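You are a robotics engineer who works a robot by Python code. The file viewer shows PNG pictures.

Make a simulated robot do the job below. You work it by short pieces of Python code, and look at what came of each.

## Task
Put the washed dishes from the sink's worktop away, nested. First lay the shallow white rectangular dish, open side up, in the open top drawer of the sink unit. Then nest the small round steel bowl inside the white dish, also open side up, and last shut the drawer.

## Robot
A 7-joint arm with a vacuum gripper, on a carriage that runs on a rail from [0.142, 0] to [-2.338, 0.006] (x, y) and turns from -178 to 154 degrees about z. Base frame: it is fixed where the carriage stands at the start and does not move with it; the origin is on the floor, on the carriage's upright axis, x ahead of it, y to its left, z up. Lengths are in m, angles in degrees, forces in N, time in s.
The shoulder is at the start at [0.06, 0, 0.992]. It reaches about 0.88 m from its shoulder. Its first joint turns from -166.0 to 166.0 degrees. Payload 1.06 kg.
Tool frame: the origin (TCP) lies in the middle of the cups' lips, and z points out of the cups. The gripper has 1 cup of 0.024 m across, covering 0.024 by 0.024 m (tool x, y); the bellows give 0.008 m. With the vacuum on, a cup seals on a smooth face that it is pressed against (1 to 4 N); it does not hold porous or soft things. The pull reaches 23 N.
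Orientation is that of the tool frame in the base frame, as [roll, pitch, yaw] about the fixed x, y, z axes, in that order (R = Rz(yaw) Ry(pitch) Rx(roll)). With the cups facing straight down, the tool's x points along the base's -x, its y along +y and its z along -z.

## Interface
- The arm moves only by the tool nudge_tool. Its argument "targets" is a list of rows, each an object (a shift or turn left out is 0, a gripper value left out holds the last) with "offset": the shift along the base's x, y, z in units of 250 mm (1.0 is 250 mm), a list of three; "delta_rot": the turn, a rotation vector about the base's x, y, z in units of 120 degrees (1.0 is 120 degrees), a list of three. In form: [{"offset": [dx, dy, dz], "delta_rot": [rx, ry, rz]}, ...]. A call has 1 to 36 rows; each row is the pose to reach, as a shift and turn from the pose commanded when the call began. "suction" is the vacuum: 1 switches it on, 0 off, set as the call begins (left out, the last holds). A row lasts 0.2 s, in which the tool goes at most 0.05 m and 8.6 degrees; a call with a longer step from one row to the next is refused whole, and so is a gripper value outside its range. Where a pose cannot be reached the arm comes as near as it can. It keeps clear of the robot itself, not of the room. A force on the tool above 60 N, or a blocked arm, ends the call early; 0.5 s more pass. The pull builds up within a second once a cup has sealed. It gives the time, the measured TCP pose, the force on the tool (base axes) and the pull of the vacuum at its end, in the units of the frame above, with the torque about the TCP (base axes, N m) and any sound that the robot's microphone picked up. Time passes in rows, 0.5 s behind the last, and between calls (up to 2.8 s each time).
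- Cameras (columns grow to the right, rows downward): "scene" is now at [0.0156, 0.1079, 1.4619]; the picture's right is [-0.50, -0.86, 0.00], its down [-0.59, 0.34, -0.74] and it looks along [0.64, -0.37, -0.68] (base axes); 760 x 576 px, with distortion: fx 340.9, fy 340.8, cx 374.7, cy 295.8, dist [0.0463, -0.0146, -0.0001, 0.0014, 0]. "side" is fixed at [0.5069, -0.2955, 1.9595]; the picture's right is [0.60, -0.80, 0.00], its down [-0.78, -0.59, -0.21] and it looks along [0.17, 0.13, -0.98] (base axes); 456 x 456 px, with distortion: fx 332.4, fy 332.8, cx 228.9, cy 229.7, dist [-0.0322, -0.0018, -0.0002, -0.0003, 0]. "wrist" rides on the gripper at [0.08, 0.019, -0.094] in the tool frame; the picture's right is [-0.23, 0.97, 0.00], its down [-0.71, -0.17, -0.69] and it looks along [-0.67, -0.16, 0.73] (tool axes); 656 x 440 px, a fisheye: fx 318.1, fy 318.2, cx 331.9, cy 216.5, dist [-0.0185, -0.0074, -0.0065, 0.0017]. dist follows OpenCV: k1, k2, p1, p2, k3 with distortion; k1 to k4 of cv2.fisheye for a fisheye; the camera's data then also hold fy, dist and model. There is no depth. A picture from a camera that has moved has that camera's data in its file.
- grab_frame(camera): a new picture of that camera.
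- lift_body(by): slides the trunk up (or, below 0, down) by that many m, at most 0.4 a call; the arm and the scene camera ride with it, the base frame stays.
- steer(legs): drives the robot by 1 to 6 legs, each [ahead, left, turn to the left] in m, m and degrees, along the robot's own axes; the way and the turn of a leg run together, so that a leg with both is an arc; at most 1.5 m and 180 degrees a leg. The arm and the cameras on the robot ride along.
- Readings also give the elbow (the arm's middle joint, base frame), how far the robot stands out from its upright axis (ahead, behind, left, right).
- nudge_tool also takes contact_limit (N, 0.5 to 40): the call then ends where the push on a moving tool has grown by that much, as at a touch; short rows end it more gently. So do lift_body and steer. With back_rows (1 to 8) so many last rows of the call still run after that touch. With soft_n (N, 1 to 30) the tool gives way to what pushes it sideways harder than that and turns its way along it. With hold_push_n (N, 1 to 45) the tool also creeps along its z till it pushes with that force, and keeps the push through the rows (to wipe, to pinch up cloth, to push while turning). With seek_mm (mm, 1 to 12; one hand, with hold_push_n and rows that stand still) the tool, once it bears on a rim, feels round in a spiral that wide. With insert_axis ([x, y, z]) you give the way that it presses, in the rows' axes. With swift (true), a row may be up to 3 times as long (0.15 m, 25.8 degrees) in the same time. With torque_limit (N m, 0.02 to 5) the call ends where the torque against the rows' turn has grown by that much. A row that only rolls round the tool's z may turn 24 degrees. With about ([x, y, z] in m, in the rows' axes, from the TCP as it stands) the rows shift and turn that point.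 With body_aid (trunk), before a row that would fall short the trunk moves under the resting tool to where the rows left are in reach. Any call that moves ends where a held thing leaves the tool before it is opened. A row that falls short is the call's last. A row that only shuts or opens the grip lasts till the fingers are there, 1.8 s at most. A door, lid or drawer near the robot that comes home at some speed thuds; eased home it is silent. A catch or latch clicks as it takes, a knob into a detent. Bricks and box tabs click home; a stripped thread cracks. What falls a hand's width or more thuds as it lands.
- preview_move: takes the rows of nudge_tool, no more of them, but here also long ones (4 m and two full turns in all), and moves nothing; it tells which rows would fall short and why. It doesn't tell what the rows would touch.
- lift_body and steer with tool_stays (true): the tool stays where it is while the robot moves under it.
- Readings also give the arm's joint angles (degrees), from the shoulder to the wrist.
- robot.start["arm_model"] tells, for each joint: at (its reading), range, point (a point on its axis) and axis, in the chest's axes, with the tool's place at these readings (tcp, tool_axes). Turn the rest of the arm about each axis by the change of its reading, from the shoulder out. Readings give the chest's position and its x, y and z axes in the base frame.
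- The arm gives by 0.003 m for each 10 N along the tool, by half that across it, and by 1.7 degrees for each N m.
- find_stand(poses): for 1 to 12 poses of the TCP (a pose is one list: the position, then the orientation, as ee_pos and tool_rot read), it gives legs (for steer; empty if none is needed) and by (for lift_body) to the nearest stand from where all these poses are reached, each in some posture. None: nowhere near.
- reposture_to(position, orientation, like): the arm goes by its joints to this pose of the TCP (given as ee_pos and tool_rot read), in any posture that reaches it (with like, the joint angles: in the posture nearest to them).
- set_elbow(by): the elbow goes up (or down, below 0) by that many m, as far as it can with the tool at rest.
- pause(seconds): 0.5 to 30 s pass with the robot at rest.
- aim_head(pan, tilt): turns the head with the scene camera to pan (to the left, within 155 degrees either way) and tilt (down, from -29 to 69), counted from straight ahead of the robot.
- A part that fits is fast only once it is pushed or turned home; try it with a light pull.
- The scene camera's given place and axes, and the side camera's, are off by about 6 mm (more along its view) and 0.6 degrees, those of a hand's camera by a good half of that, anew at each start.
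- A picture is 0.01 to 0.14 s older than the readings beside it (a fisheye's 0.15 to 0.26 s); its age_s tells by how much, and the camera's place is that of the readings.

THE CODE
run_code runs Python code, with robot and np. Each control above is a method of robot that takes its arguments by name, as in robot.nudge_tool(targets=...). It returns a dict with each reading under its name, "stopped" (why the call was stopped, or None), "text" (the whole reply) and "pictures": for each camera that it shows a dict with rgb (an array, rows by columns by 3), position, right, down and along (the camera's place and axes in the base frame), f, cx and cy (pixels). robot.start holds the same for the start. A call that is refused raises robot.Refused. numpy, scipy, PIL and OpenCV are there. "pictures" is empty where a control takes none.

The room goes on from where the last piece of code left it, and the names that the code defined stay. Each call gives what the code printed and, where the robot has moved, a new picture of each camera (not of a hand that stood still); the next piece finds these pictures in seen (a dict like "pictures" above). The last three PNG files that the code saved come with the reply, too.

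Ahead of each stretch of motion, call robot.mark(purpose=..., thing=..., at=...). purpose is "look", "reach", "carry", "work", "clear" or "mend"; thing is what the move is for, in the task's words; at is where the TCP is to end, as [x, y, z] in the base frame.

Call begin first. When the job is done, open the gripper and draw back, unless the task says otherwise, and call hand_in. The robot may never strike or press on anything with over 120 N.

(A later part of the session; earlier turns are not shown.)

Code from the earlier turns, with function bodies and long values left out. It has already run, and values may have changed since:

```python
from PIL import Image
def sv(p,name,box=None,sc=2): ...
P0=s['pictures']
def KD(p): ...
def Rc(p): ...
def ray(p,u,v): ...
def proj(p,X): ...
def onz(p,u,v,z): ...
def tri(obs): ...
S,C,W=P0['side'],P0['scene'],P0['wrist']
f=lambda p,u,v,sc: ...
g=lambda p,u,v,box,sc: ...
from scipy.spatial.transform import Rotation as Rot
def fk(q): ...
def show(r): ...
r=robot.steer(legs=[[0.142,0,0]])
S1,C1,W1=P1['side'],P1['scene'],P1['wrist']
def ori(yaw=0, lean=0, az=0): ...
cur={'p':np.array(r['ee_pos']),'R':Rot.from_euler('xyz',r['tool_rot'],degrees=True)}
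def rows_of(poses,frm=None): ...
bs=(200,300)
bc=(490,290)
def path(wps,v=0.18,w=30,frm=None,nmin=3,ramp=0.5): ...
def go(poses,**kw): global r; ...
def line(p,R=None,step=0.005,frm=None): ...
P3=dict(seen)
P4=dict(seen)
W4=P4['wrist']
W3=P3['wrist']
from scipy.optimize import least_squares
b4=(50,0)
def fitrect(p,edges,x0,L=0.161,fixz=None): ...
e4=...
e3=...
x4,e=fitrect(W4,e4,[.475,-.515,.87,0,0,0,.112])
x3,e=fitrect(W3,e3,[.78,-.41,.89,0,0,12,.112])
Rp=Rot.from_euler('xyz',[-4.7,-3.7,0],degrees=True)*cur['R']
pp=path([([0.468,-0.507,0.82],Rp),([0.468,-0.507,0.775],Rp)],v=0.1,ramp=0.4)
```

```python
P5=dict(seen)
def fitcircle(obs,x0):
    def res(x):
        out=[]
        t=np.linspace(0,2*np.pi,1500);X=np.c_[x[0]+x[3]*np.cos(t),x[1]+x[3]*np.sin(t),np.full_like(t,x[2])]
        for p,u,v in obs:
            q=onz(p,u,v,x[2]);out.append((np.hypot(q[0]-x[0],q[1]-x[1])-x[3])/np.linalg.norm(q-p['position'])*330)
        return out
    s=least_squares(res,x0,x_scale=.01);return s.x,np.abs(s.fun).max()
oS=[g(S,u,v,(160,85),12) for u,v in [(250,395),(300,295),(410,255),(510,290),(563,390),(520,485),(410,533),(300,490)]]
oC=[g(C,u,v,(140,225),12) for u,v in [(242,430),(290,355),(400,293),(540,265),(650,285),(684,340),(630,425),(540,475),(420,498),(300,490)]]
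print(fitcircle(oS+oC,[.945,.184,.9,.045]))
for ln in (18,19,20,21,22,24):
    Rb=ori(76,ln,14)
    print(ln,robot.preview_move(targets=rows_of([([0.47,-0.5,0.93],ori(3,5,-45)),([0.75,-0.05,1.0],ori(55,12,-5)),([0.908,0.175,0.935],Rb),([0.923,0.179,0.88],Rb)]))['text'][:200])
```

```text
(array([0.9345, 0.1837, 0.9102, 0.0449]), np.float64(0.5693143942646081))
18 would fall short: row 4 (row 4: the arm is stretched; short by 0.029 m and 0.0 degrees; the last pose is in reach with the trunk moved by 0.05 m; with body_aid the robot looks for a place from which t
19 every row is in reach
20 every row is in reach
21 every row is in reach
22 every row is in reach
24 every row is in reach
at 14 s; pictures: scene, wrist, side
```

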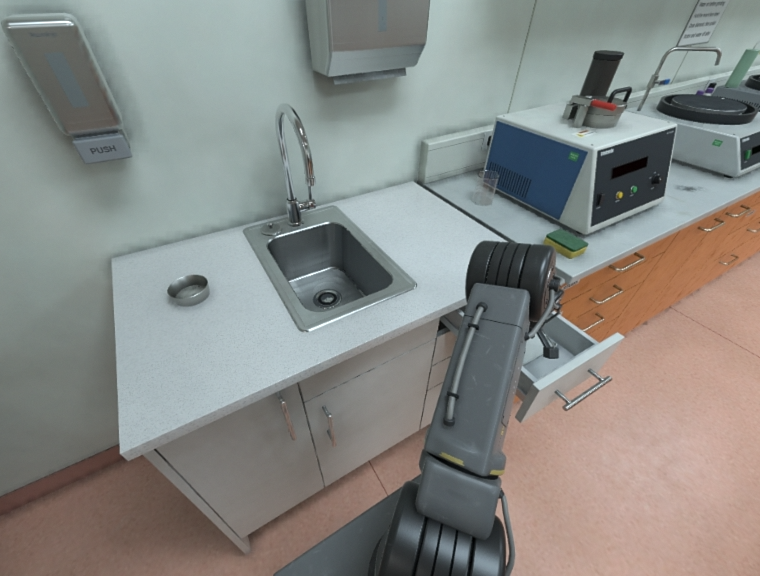

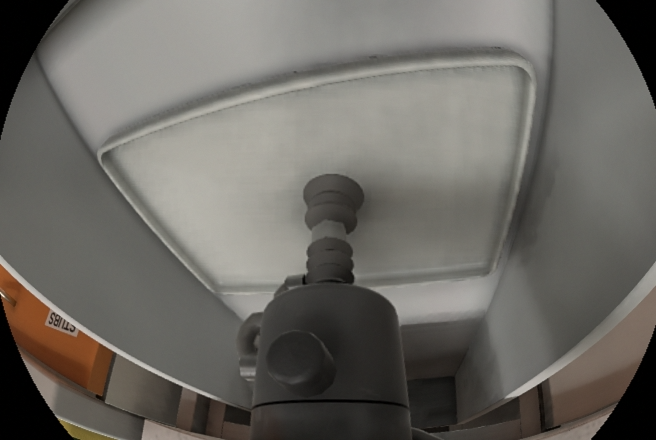

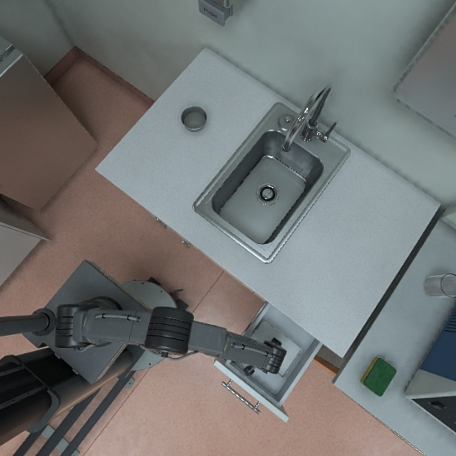

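```python
Rb=ori(76,18,14)
wps=[([0.468,-0.505,0.86],ori(2,6,-50)),([0.50,-0.45,0.955],ori(10,7,-48)),([0.70,-0.12,0.995],ori(48,12,-12)),([0.86,0.13,0.97],ori(72,17,11)),([0.899,0.175,0.937],Rb)]
pp=path(wps,v=0.22,w=38)
pv=robot.preview_move(targets=rows_of(pp))['text'];print(len(pp),pv)
if 'every' in pv:
    robot.mark(purpose='clear',thing='shallow white rectangular dish',at=[float(x) for x in cur['p']])
    go([(cur['p'],cur['R'])],suction=0)
    if r['pull']<2:
        robot.mark(purpose='reach',thing='small round steel bowl',at=[0.915,0.179,0.883])
        go(pp)
```

```text
25 every row is in reach
t: 14.4
ee_pos: [0.4688, -0.5088, 0.7478]
tool_rot: [-174.9, 4.0, -179.9]
force: [-0.7, 0.3, 0.1]
mean force: [0.03, 0.26, 0.29]
ft_torque: [0.0, -0.02, 0.01]
pull: 0.1
joint angles: [51.1, 53.3, -16.8, 83.8, 23.0, 39.8, -77.6]
elbow: [0.3731, -0.2288, 1.1636]
joints allow a turn about the tool's z of: [270.0, -140.0]
trunk travel left (down, up): [-0.399, 0.191]
robot x, y, heading: [0.1387, -0.0028, -0.1]
stands out: [0.366, 2.688, 0.219, 0.543]
chest position: [0.1396, -0.0006, 0.993]
chest axes: [[1.0, 0.0, 0.0], [0.0, 1.0, 0.0], [0.0, 0.0, 1.0]]
head pan, tilt: [-30.2, 42.7]
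t: 19.9
ee_pos: [0.8985, 0.177, 0.9368]
tool_rot: [-164.0, 8.2, -102.7]
force: [0.4, -0.2, -0.7]
ft_torque: [0.01, 0.0, -0.01]
pull: 0.1
joint angles: [-12.8, 62.3, 4.9, 31.9, -4.8, 68.1, -60.6]
elbow: [0.5004, 0.0725, 1.1096]
joints allow a turn about the tool's z of: [240.0, -120.0]
trunk travel left (down, up): [-0.399, 0.191]
robot x, y, heading: [0.1387, -0.0028, -0.1]
stands out: [0.772, 2.688, 0.219, 0.219]
chest position: [0.1395, -0.0007, 0.9928]
chest axes: [[1.0, 0.0, 0.0001], [0.0, 1.0, 0.0], [-0.0001, 0.0, 1.0]]
head pan, tilt: [-30.2, 42.7]
at 20 s; pictures: scene, wrist, side
```

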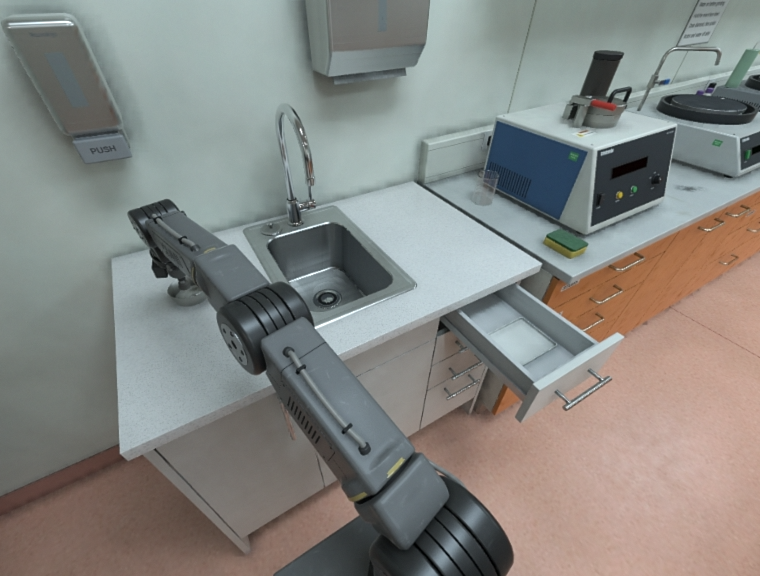

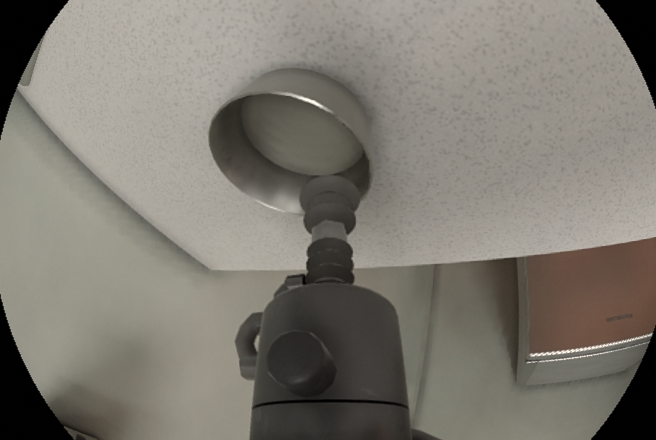

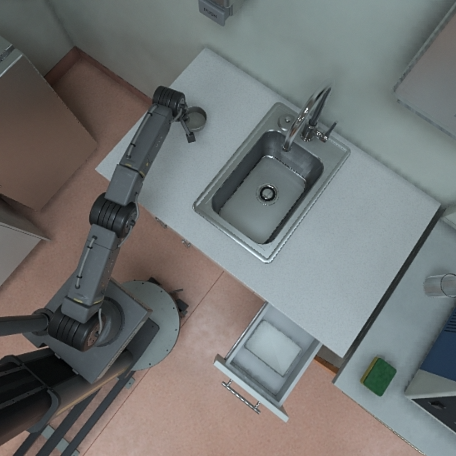

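```python
P6=dict(seen);W6=P6['wrist']
sv(W6,'a.png',(190,50,400,240),6)
sv(P6['side'],'b.png',(200,300,340,430),8)
sv(P6['scene'],'c.png',(420,270,640,430),6)
```

```text
at 20 s; pictures: a.png, b.png, c.png
```

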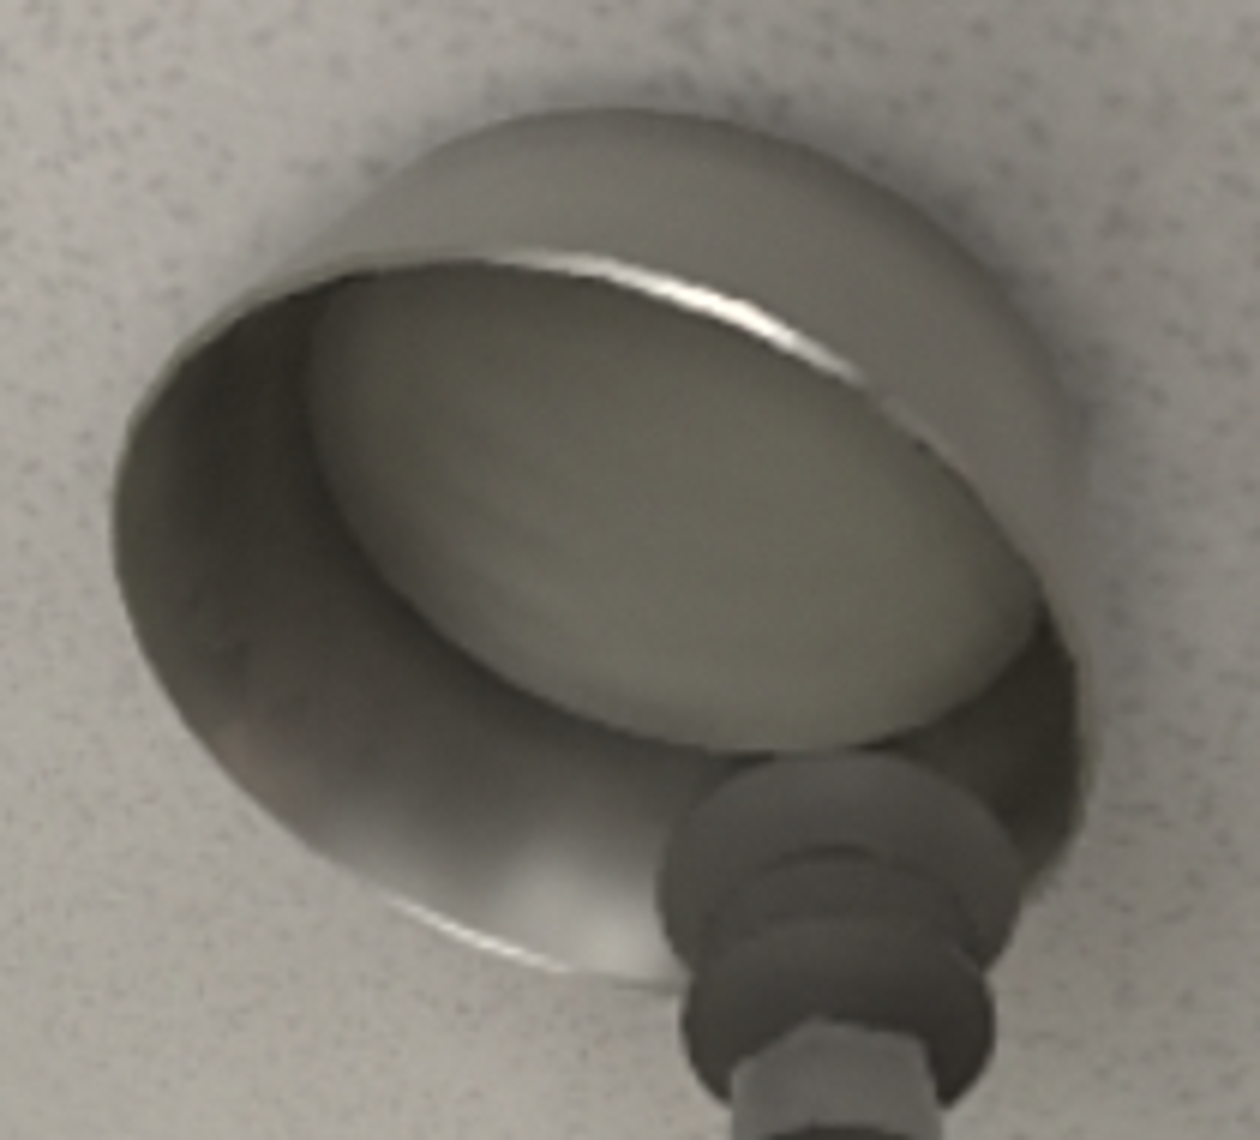

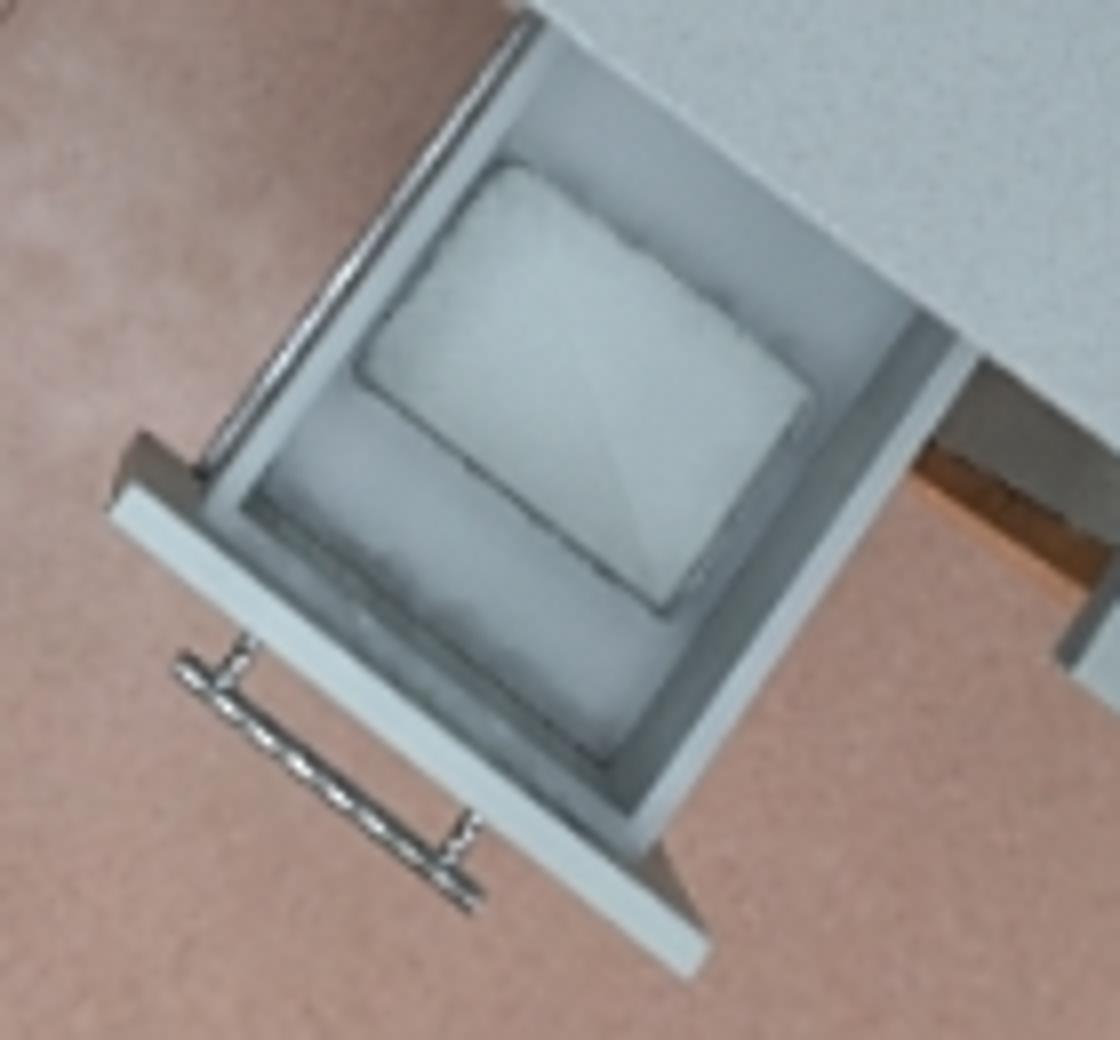

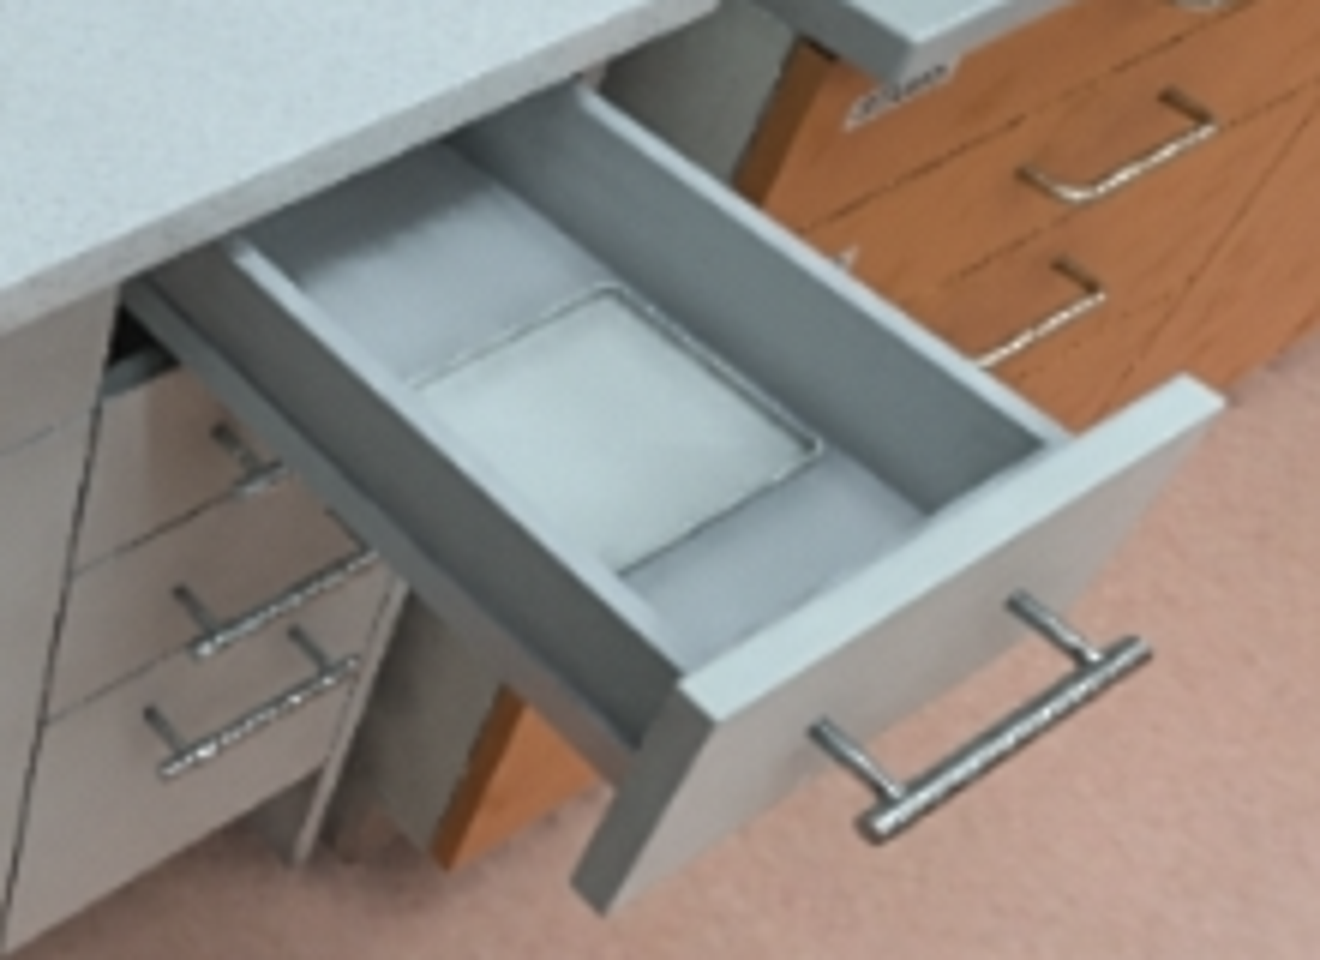

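```python
b6=(190,50)
oW=[g(W6,u,v,b6,6) for u,v in [(114,520),(165,378),(300,285),(500,257),(700,298),(860,385),(1020,545),(1088,740),(1055,865),(660,988),(500,948),(300,840),(165,685)]]
oF=[g(W6,u,v,b6,6) for u,v in [(320,320),(308,420),(380,570),(520,685),(700,745),(880,742),(980,695),(1035,620)]]
print(fitcircle(oS+oC+oW,[.935,.184,.91,.045]))
print(fitcircle(oS+oW,[.935,.184,.91,.045]))
print(fitcircle(oC+oW,[.935,.184,.91,.045]))
def circ(obs,z):
    Q=np.array([onz(*o,z)[:2] for o in obs]);A=np.c_[2*Q,np.ones(len(Q))];s=np.linalg.lstsq(A,(Q**2).sum(1),rcond=None)[0]
    return s[:2],np.sqrt(s[2]+s[:2]@s[:2])
for z in (.905,.91,.915): print(z,circ(oW,z))
for z in (.875,.88,.885): print(z,circ(oF,z))
cs=np.array([onz(*g(P6['side'],u,v,bs,8),0.753) for u,v in [(510,152),(822,393),(665,620),(352,374)]]);print(cs,cs.mean(0))
```

```text
(array([0.9381, 0.1773, 0.9027, 0.0452]), np.float64(3.7384344988485236))
(array([0.9412, 0.1797, 0.8993, 0.0466]), np.float64(2.114376378213227))
(array([0.9371, 0.1765, 0.9038, 0.0448]), np.float64(3.7436620062368573))
0.905 (array([0.9358, 0.1753]), np.float64(0.044132519186827306))
0.91 (array([0.9311, 0.1716]), np.float64(0.042032970224558014))
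0.915 (array([0.9263, 0.1679]), np.float64(0.039933421262307915))
0.875 (array([0.9372, 0.1765]), np.float64(0.03832454361253832))
0.88 (array([0.9335, 0.1735]), np.float64(0.03690616672090736))
0.885 (array([0.9297, 0.1706]), np.float64(0.03548778982924745))
[[ 0.5325 -0.428   0.753 ]
 [ 0.5315 -0.5958  0.753 ]
 [ 0.415  -0.5949  0.753 ]
 [ 0.4157 -0.428   0.753 ]] [ 0.4737 -0.5117  0.753 ]
at 20 s; pictures: none, as the robot has not moved
```

```python
w1={'p':np.array([0.912,0.1725,0.909]),'R':ori(76,19,14)}
pp=line(w1['p'],w1['R'])+line([0.916,0.1725,0.868],ori(76,17.2,14),frm=w1,step=0.004)
pv=robot.preview_move(targets=rows_of(pp))['text'];print(len(pp),pv)
if 'every' in pv: go(pp,suction=1,contact_limit=3.5)
```

```text
18 every row is in reach
t: 23.7
ee_pos: [0.9138, 0.1724, 0.8833]
tool_rot: [-164.4, 8.1, -102.6]
force: [0.1, 0.4, 2.5]
ft_torque: [-0.01, 0.05, 0.01]
pull: 0.1
joint angles: [-12.6, 71.8, 4.9, 22.5, -4.8, 68.2, -61.6]
elbow: [0.5168, 0.0719, 1.0605]
joints allow a turn about the tool's z of: [240.0, -110.0]
trunk travel left (down, up): [-0.399, 0.191]
robot x, y, heading: [0.1387, -0.0028, -0.1]
stands out: [0.786, 2.688, 0.219, 0.219]
chest position: [0.1394, -0.0007, 0.9928]
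chest axes: [[1.0, 0.0, 0.0002], [0.0, 1.0, 0.0], [-0.0002, 0.0, 1.0]]
head pan, tilt: [-30.2, 42.7]
stopped in row 17: the force on the tool changed by as much as was asked; the commanded pose now lies on the row's line, as far along as the tool got
at 24 s; pictures: scene, wrist, side
```

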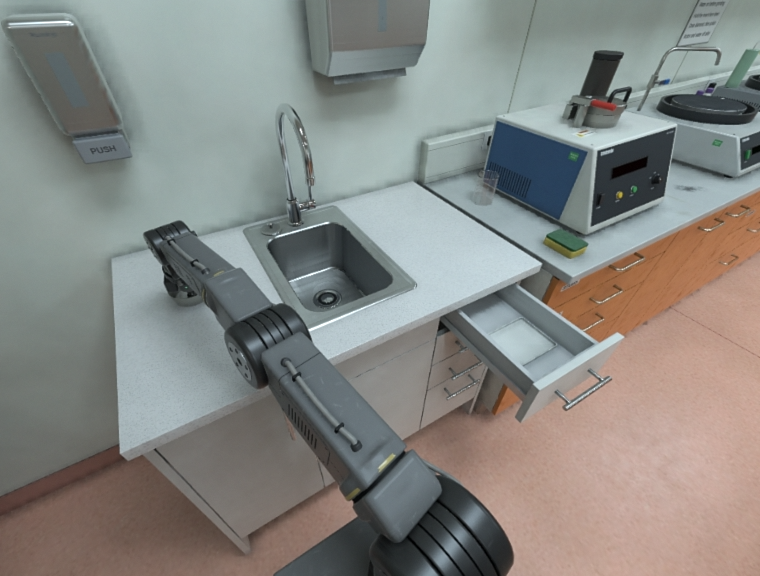

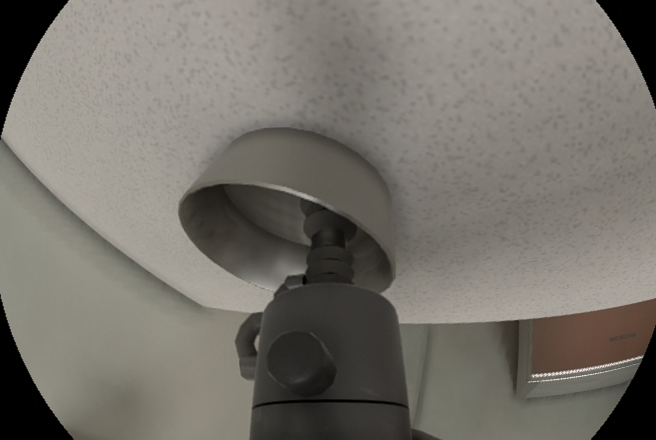

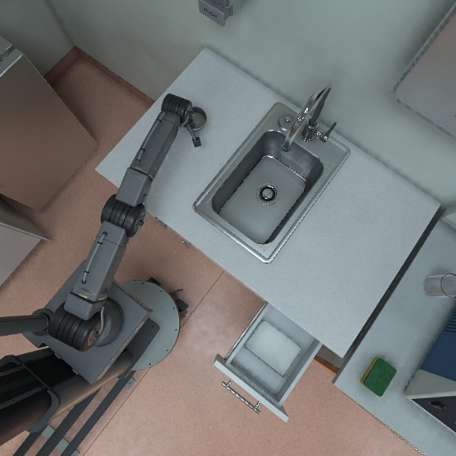

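```python
P7=dict(seen)
u=np.array([np.cos(np.radians(14)),np.sin(np.radians(14)),0])
pp=line(cur['p']-0.037*u+[0,0,-0.002],ori(76,8,14),step=0.005)
print(len(pp),robot.preview_move(targets=rows_of(pp))['text'])
robot.mark(purpose='reach',thing='small round steel bowl',at=[float(x) for x in pp[-1][0]])
go(pp,suction=1,hold_push_n=3)
```

```text
8 every row is in reach
t: 25.7
ee_pos: [0.8791, 0.1644, 0.8807]
tool_rot: [-173.1, 3.6, -104.1]
force: [0.6, 0.5, 4.3]
ft_torque: [-0.11, 0.13, 0.0]
pull: 22.1
joint angles: [-12.5, 68.8, 4.8, 27.5, -4.7, 76.0, -60.9]
elbow: [0.5145, 0.0742, 1.0776]
joints allow a turn about the tool's z of: [240.0, -110.0]
trunk travel left (down, up): [-0.399, 0.191]
robot x, y, heading: [0.1387, -0.0028, -0.1]
stands out: [0.77, 2.688, 0.219, 0.218]
chest position: [0.1394, -0.0007, 0.9928]
chest axes: [[1.0, 0.0, 0.0003], [0.0, 1.0, 0.0001], [-0.0003, -0.0001, 1.0]]
head pan, tilt: [-30.2, 42.7]
at 26 s; pictures: scene, wrist, side
```

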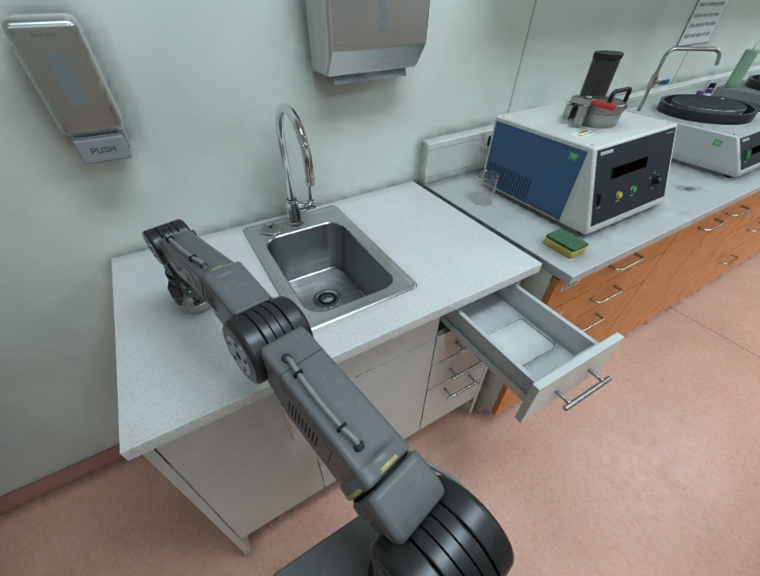

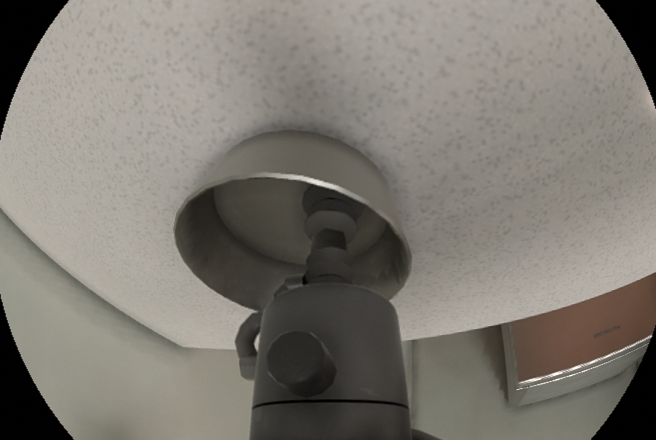

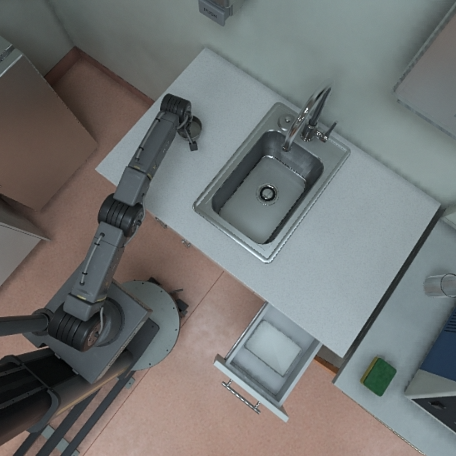

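```python
P8=dict(seen)
o8=[(P8['wrist'],u_,v_) for u_,v_ in [(174,230),(190,198),(230,178),(280,175),(320,183),(370,208),(402,240),(411,265),(402,288),(250,307),(205,280),(182,255)]]
c8,r8=circ(o8,0.903);print(c8,r8,c8-cur['p'][:2])
Rq=ori(0,9,-62)
wps=[([0.862,0.156,0.925],ori(75,9,13)),([0.79,0.07,0.975],ori(68,9,6)),([0.66,-0.2,0.985],ori(38,9,-24)),([0.50,-0.455,0.955],ori(6,9,-56)),([0.467,-0.498,0.88],Rq),([0.465,-0.500,0.785],Rq)]
pp=path(wps,v=0.2,w=35)
pv=robot.preview_move(targets=rows_of(pp))['text'];print(len(pp),pv)
if 'every' in pv:
    robot.mark(purpose='carry',thing='small round steel bowl',at=[0.465,-0.5,0.75])
    go(pp)
```

```text
[0.8997 0.1704] 0.047118130755376464 [0.0218 0.007 ]
27 every row is in reach
t: 31.5
ee_pos: [0.4656, -0.4991, 0.7812]
tool_rot: [-172.1, 4.3, 179.9]
force: [-0.9, -0.1, 0.0]
ft_torque: [0.06, 0.01, 0.02]
pull: 23.1
joint angles: [50.4, 46.8, -16.2, 89.4, 19.5, 37.2, -75.1]
elbow: [0.3635, -0.2138, 1.1945]
joints allow a turn about the tool's z of: [270.0, -150.0]
trunk travel left (down, up): [-0.399, 0.191]
robot x, y, heading: [0.1387, -0.0028, -0.1]
stands out: [0.364, 2.688, 0.219, 0.529]
chest position: [0.1401, 0.0002, 0.9906]
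chest axes: [[1.0, 0.0, 0.0], [0.0, 1.0, 0.0001], [0.0, -0.0001, 1.0]]
head pan, tilt: [-30.2, 42.7]
at 32 s; pictures: scene, wrist, side
```

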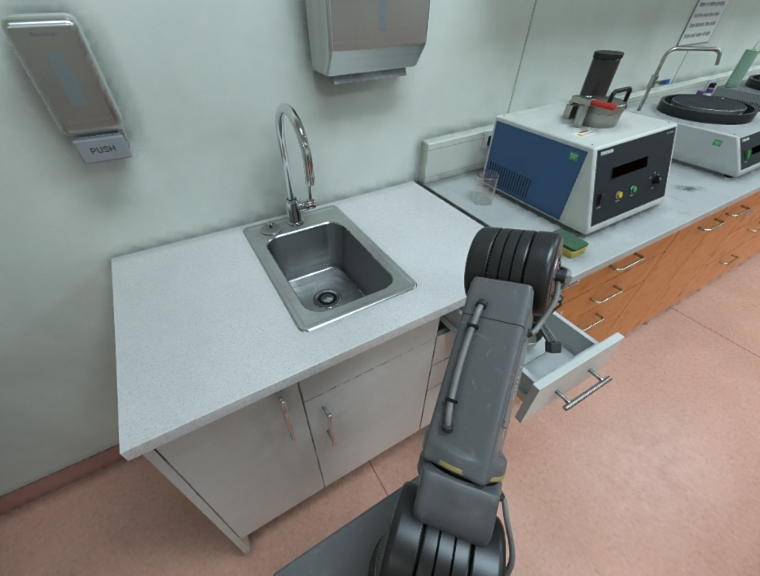

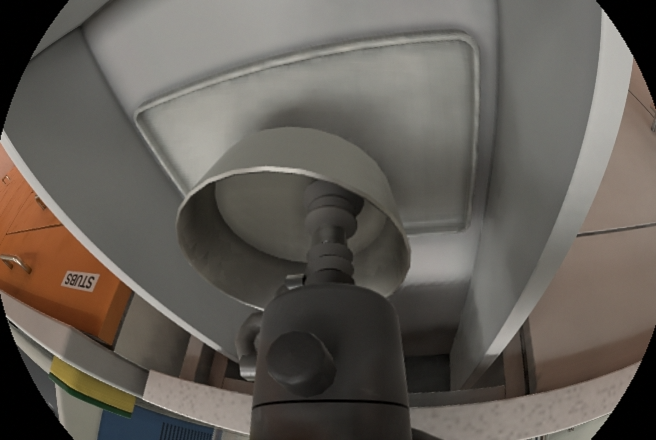

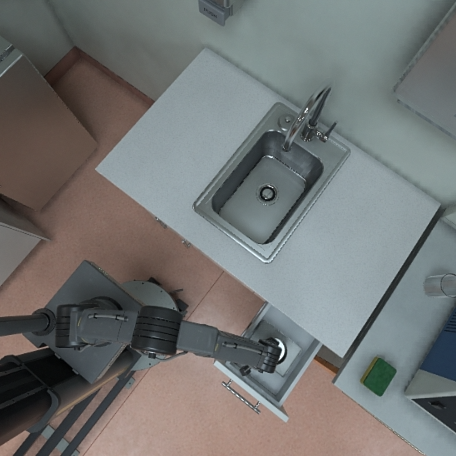

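```python
P9=dict(seen);W9=P9['wrist']
sv(W9,'a.png',(50,0,570,340),3)
sv(P8['wrist'],'b.png',(50,0,570,340),3)
```

```text
at 32 s; pictures: a.png, b.png
```

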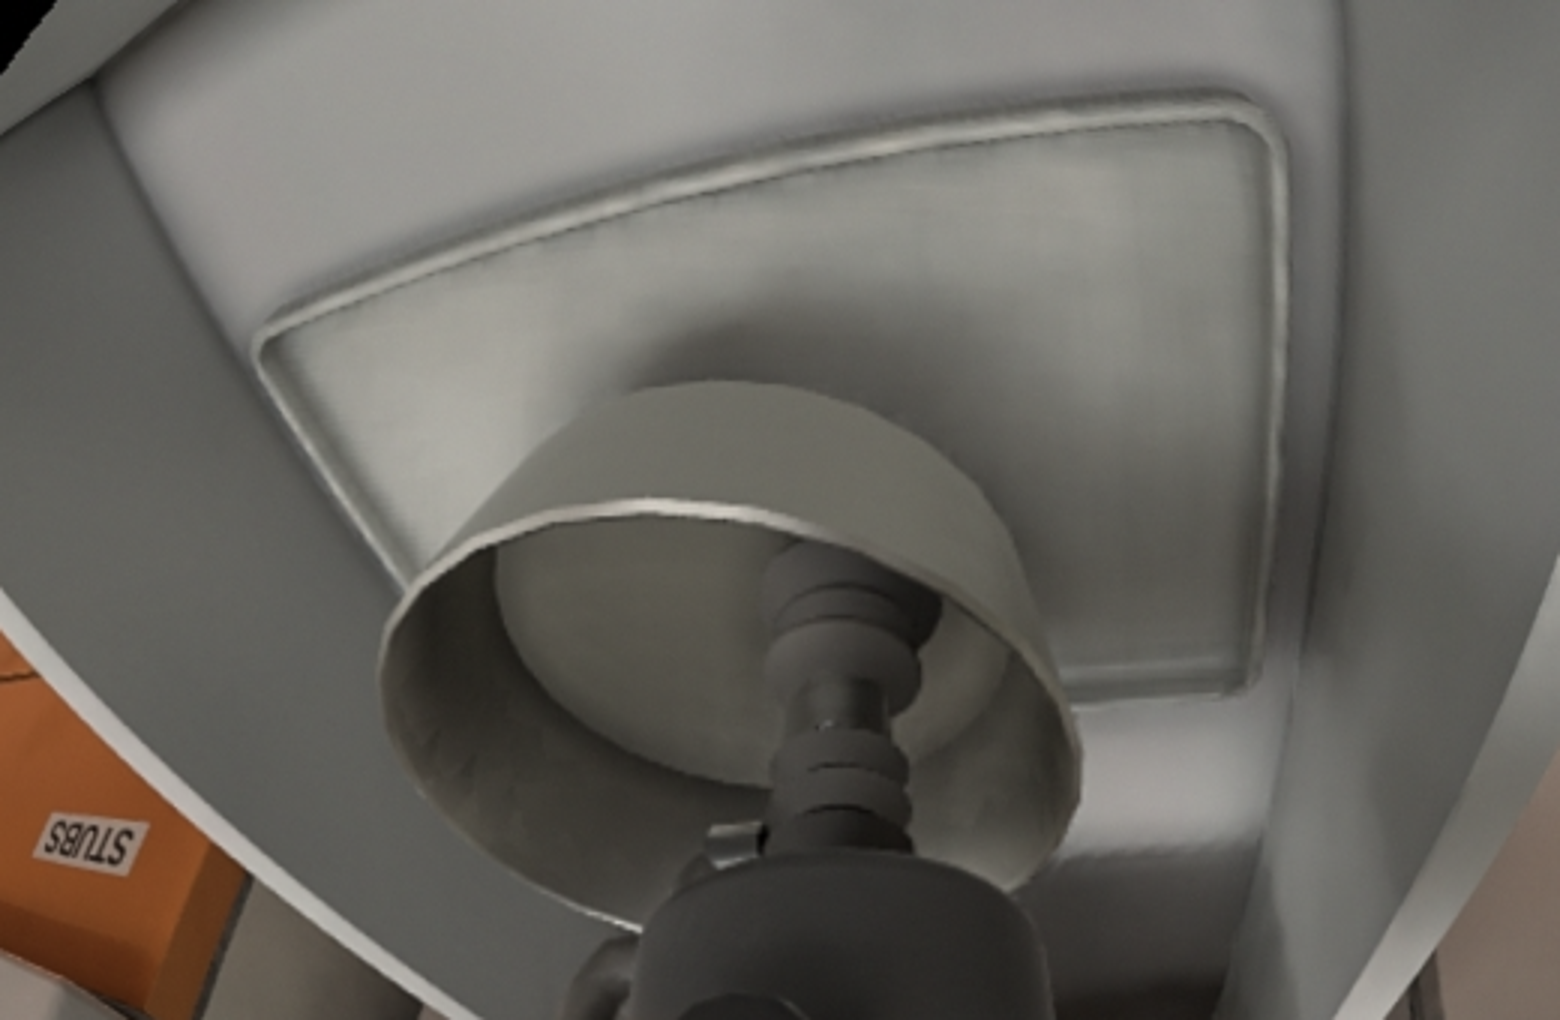

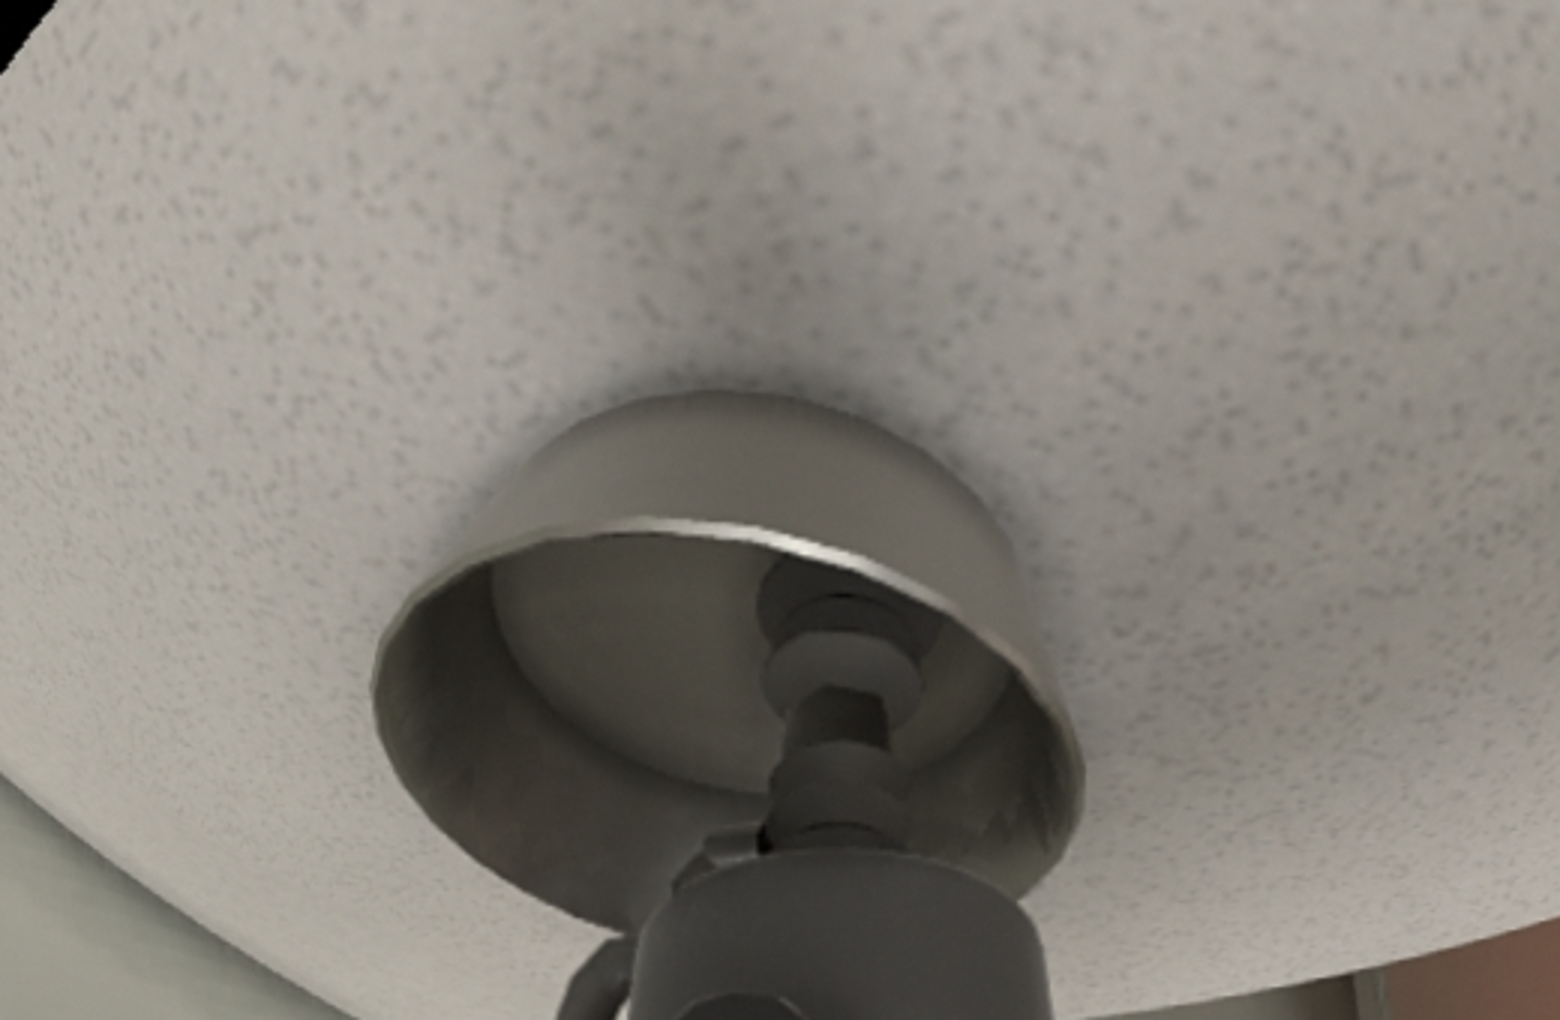

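```python
e9={'F':[(330,305),(560,221),(800,164),(1000,132),(1180,114)],'L':[(1282,200),(1280,420),(1262,640)],'B':[(1090,706),(1150,703),(1210,699)],'R':[(277,398),(335,490),(395,572)]}
x9,e=fitrect(W9,e9,[.475,-.515,.755,0,0,0,.112]);print('dish',x9,e)
def fitc3(p,pts,x0,rad=0.0452):
    rs=[ray(*g(p,u,v,b4,3)) for u,v in pts]
    def res(x):
        n=Rot.from_euler('xy',x[3:5],degrees=True).apply([0,0,1])
        return [1000*(np.linalg.norm(o+d*((x[:3]-o)@n)/(d@n)-x[:3])-rad) for o,d in rs]
    s=least_squares(res,x0,x_scale=[.01]*3+[1,1]);return s.x,np.abs(s.fun).max()
print('bowl',fitc3(W9,[(380,680),(410,597),(480,545),(560,517),(650,505),(770,519),(860,548),(950,592),(1030,660),(1079,760),(1060,845),(1015,888),(620,923),(520,884),(425,795),(388,735)],[.475,-.518,.805,0,0]))
print('bowl at pick',fitc3(P8['wrist'],[(373,690),(410,600),(480,556),(560,532),(650,524),(770,539),(860,566),(950,608),(1030,672),(1084,780),(1065,852),(1020,897),(620,928),(520,886),(425,805),(385,740)],[.9,.17,.905,0,0]))
print(cur['p'],r['ee_pos'])
```

```text
dish [ 0.4718 -0.5183  0.753   1.2361  0.0029 -0.1198  0.1095] 0.768727764860978
bowl (array([ 0.4749, -0.516 ,  0.8043, -3.2771, -2.6072]), np.float64(1.193545031526813))
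bowl at pick (array([ 0.8973,  0.168 ,  0.9046,  0.4441, -1.5539]), np.float64(0.5389603082509575))
[ 0.465 -0.5    0.785] [0.4656, -0.4991, 0.7812]
at 32 s; pictures: none, as the robot has not moved
```

```python
cur['p']=np.array(r['ee_pos'])
Rl=Rot.from_euler('xy',[1.9,1.6],degrees=True)*cur['R']
w1={'p':np.array([0.463,-0.5005,0.762]),'R':Rl}
pp=line(w1['p'],Rl)+line([0.463,-0.5005,0.738],Rl,frm=w1,step=0.004)
go(pp,contact_limit=2.8)
```

```text
t: 33.9
ee_pos: [0.464, -0.501, 0.7498]
tool_rot: [-173.9, 2.5, 179.7]
force: [0.0, 0.0, 0.0]
ft_torque: [0.06, 0.03, 0.0]
pull: 22.8
joint angles: [50.9, 51.4, -15.9, 86.7, 19.1, 37.8, -74.6]
elbow: [0.3702, -0.2229, 1.1697]
joints allow a turn about the tool's z of: [270.0, -150.0]
trunk travel left (down, up): [-0.399, 0.191]
robot x, y, heading: [0.1387, -0.0028, -0.1]
stands out: [0.365, 2.688, 0.219, 0.535]
chest position: [0.1401, 0.0003, 0.9906]
chest axes: [[1.0, 0.0, 0.0], [0.0, 1.0, 0.0], [0.0, 0.0, 1.0]]
head pan, tilt: [-30.2, 42.7]
stopped in row 10: the force on the tool changed by as much as was asked; the commanded pose now lies on the row's line, as far along as the tool got
at 34 s; pictures: scene, wrist, side
```

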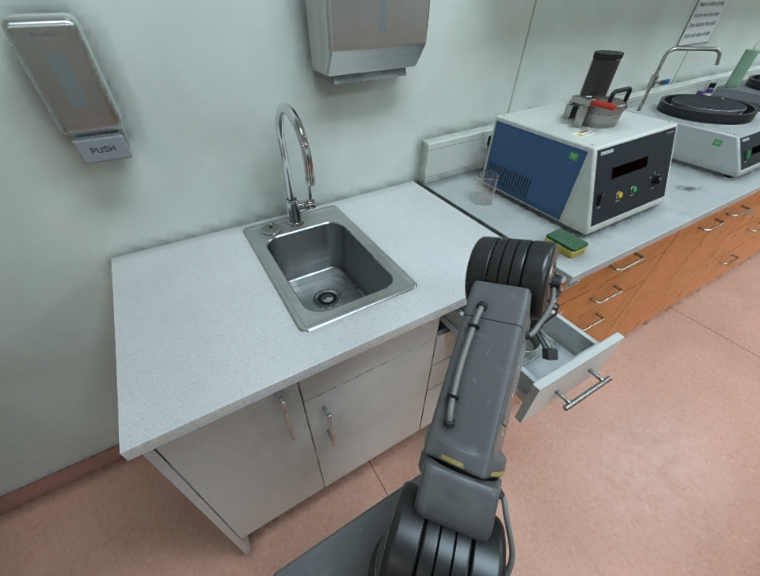

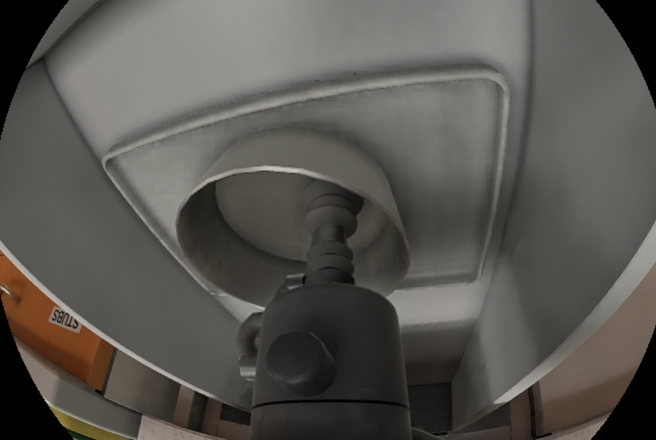

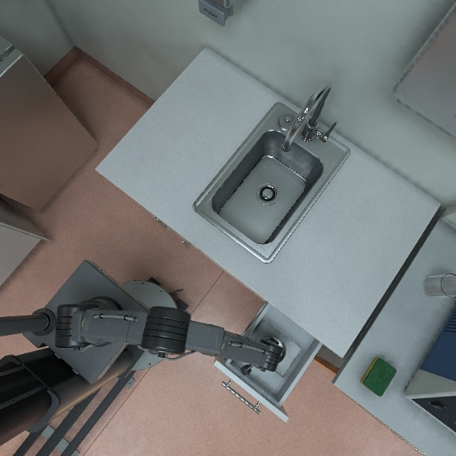

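```python
P10=dict(seen);C6=P6['scene'];bc6=(420,270)
print(tri([g(W,992,475,(80,0),4),g(C6,72,578,bc6,6)]),tri([g(W,993,385,(80,0),4),g(C6,48,722,bc6,6)]))
def ony(p,u,v,y):
    o,d=ray(p,u,v);return o+d*(y-o[1])/d[1]
print('handle ends',ony(*g(C6,197,652,bc6,6),-0.438),ony(*g(C6,868,830,bc6,6),-0.438))
print('face',ony(*g(C6,72,578,bc6,6),-0.373),ony(*g(C6,104,398,bc6,6),-0.373),ony(*g(C6,720,722,bc6,6),-0.3746),ony(*g(C6,606,915,bc6,6),-0.3746))
print('door junction',tri([f(W,1050,238,2),f(C,570,723,2)]))
print('top FR',tri([g(W4,352,963,b4,3),g(W,305,858,(80,0),4)]))
for z in (.93,.96,1.0): print('box',onz(*g(P4['side'],648,328,bs,8),z)-[0.467,-0.5053,0.863])
Rpush=ori(0,72,0)
wps=[([0.462,-0.499,0.81],ori(0,7,-55)),([0.445,-0.50,0.885],ori(0,16,-15)),([0.36,-0.505,0.905],ori(0,42,0)),([0.298,-0.51,0.872],ori(0,62,0)),([0.298,-0.512,0.819],Rpush)]
pp=path(wps,v=0.18,w=36)
for p,R in pp: print(p,p+R.apply([0.08,0.019,-0.094]))
pv=robot.preview_move(targets=rows_of(pp+[([0.45,-0.512,0.819],Rpush),([0.615,-0.512,0.819],Rpush)]))['text'];print(len(pp),pv)
```

```text
(array([ 0.6354, -0.3866,  0.5372]), [0.0014, 0.0014]) (array([ 0.6328, -0.3868,  0.3983]), [0.0019, 0.0019])
handle ends [ 0.585  -0.438   0.4965] [ 0.2834 -0.438   0.7781]
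face [ 0.6236 -0.373   0.5629] [ 0.6246 -0.373   0.7069] [ 0.3207 -0.3746  0.8465] [ 0.321  -0.3746  0.7123]
door junction (array([0.6357, 0.0341, 0.6837]), [0.0027, 0.0027])
top FR (array([ 0.5786, -0.6818,  0.8484]), [0.0025, 0.0025])
box [0.0411 0.0186 0.067 ]
box [0.0411 0.0241 0.097 ]
box [0.041  0.0316 0.137 ]
[ 0.464  -0.5006  0.7567] [ 0.3801 -0.4714  0.8445]
[ 0.4635 -0.4997  0.7773] [ 0.3791 -0.4709  0.8647]
[ 0.4619 -0.499   0.8117] [ 0.3755 -0.471   0.8974]
[ 0.4576 -0.4992  0.8459] [ 0.3663 -0.4723  0.9268]
[ 0.4491 -0.4998  0.8785] [ 0.35   -0.4743  0.9501]
[ 0.4343 -0.5006  0.8914] [ 0.3273 -0.477   0.9513]
[ 0.413  -0.5018  0.8984] [ 0.2994 -0.4803  0.9458]
[ 0.3891 -0.5032  0.9029] [ 0.2706 -0.4832  0.9369]
[ 0.3654 -0.5046  0.9049] [ 0.2436 -0.4856  0.9248]
[ 0.3407 -0.5062  0.9021] [ 0.2174 -0.4873  0.9072]
[ 0.3137 -0.508   0.8911] [ 0.1907 -0.4891  0.8814]
[ 0.2983 -0.5098  0.8747] [ 0.1773 -0.4908  0.8503]
[ 0.298  -0.5112  0.8466] [ 0.1807 -0.4922  0.8082]
[ 0.298  -0.5118  0.8259] [ 0.183  -0.4928  0.7809]
[ 0.298 -0.512  0.819] [ 0.1839 -0.493   0.772 ]
15 every row is in reach
at 34 s; pictures: scene, wrist, side
```

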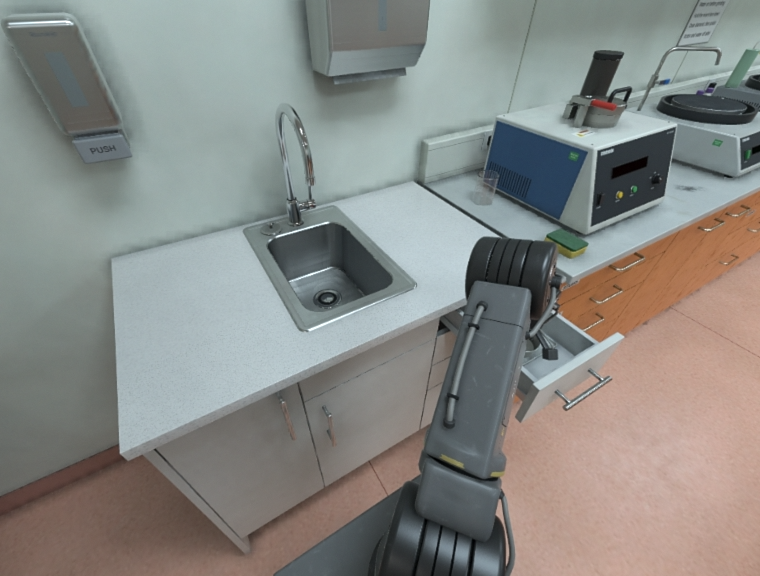

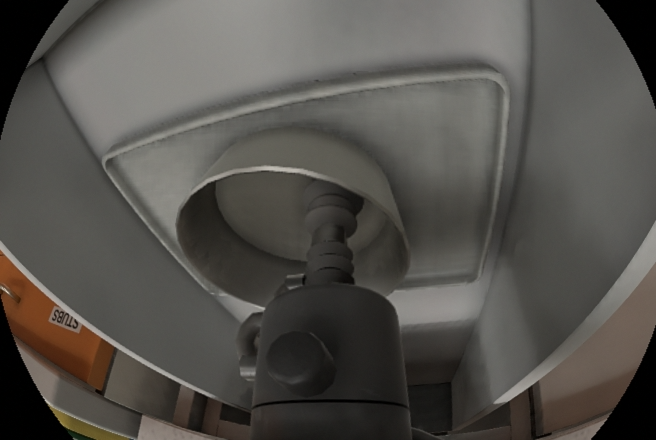

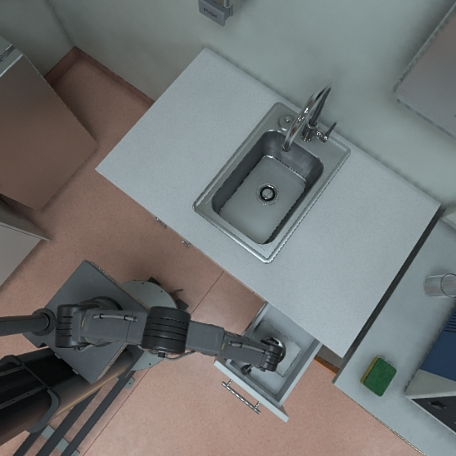

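```python
from PIL import ImageDraw
def over(p,tcp,eul,box,sc,name):
    R=Rot.from_euler('xyz',eul,degrees=True)
    im=Image.fromarray(p['rgb']).crop(box);im=im.resize((im.width*sc,im.height*sc),Image.BICUBIC);im=im.point(lambda v:255*(v/255)**0.65);d=ImageDraw.Draw(im)
    for zz in (0,-.05,-.075,-.1,-.125):
        for xy,col in (((0,0),'red'),((-.045,-.01),'yellow'),((-.042,.02),'cyan')):
            q=proj(p,np.array(tcp)+R.apply([xy[0],xy[1],zz]))[0];q=(q-box[:2]+.5)*sc
            d.ellipse([q[0]-3,q[1]-3,q[0]+3,q[1]+3],fill=col)
    im.save(name)
over(P6['scene'],[0.8985,0.177,0.9368],[-164.0,8.2,-102.7],(120,220,220,320),10,'a.png')
over(P4['side'],[0.467,-0.5053,0.863],[-179.8,0.2,-179.8],(240,320,320,400),12,'b.png')
over(P0['side'],[0.399,-0.3195,1.1234],[180,0,180],(160,315,240,395),12,'c.png')
def ik(p,R,qs,chest=np.array([0.14,0,0.991])):
    def res(q):
        a,B,_=fk(q);return np.r_[(a+chest-p)*1000,Rot.from_matrix(B@R.as_matrix().T).as_rotvec(degrees=True)*3,(q[2]-qs[2])*0.2]
    return least_squares(res,qs).x
for roll in (-90,-45,0,45,90):
    q=np.array(r['joint angles']);Rr=ori(roll,80,0)
    for p_,R_ in line([0.298,-0.512,0.81],Rr,step=0.015): q=ik(p_,R_,q)
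    q2=q
    for x_ in np.linspace(.3,.63,8): q2=ik(np.array([x_,-.512,.81]),Rr,q2)
    print(roll,q.round(),q2.round())
```

```text
-90 [ 89.  62. -16.  88.  86.  97. -60.] [ 55.  67. -16.  76. 115.  75. -49.]
-45 [  89.   62.  -16.   88.   86.   97. -105.] [ 55.  67. -16.  76. 115.  75. -94.]
0 [  89.   62.  -16.   88.   86.   97. -150.] [  55.   67.  -16.   76.  114.   75. -139.]
45 [  89.   62.  -16.   88.   86.   97. -195.] [  55.   67.  -16.   76.  114.   75. -184.]
90 [  89.   62.  -16.   88.   86.   97. -240.] [  55.   67.  -16.   76.  114.   75. -229.]
at 34 s; pictures: a.png, b.png, c.png
```

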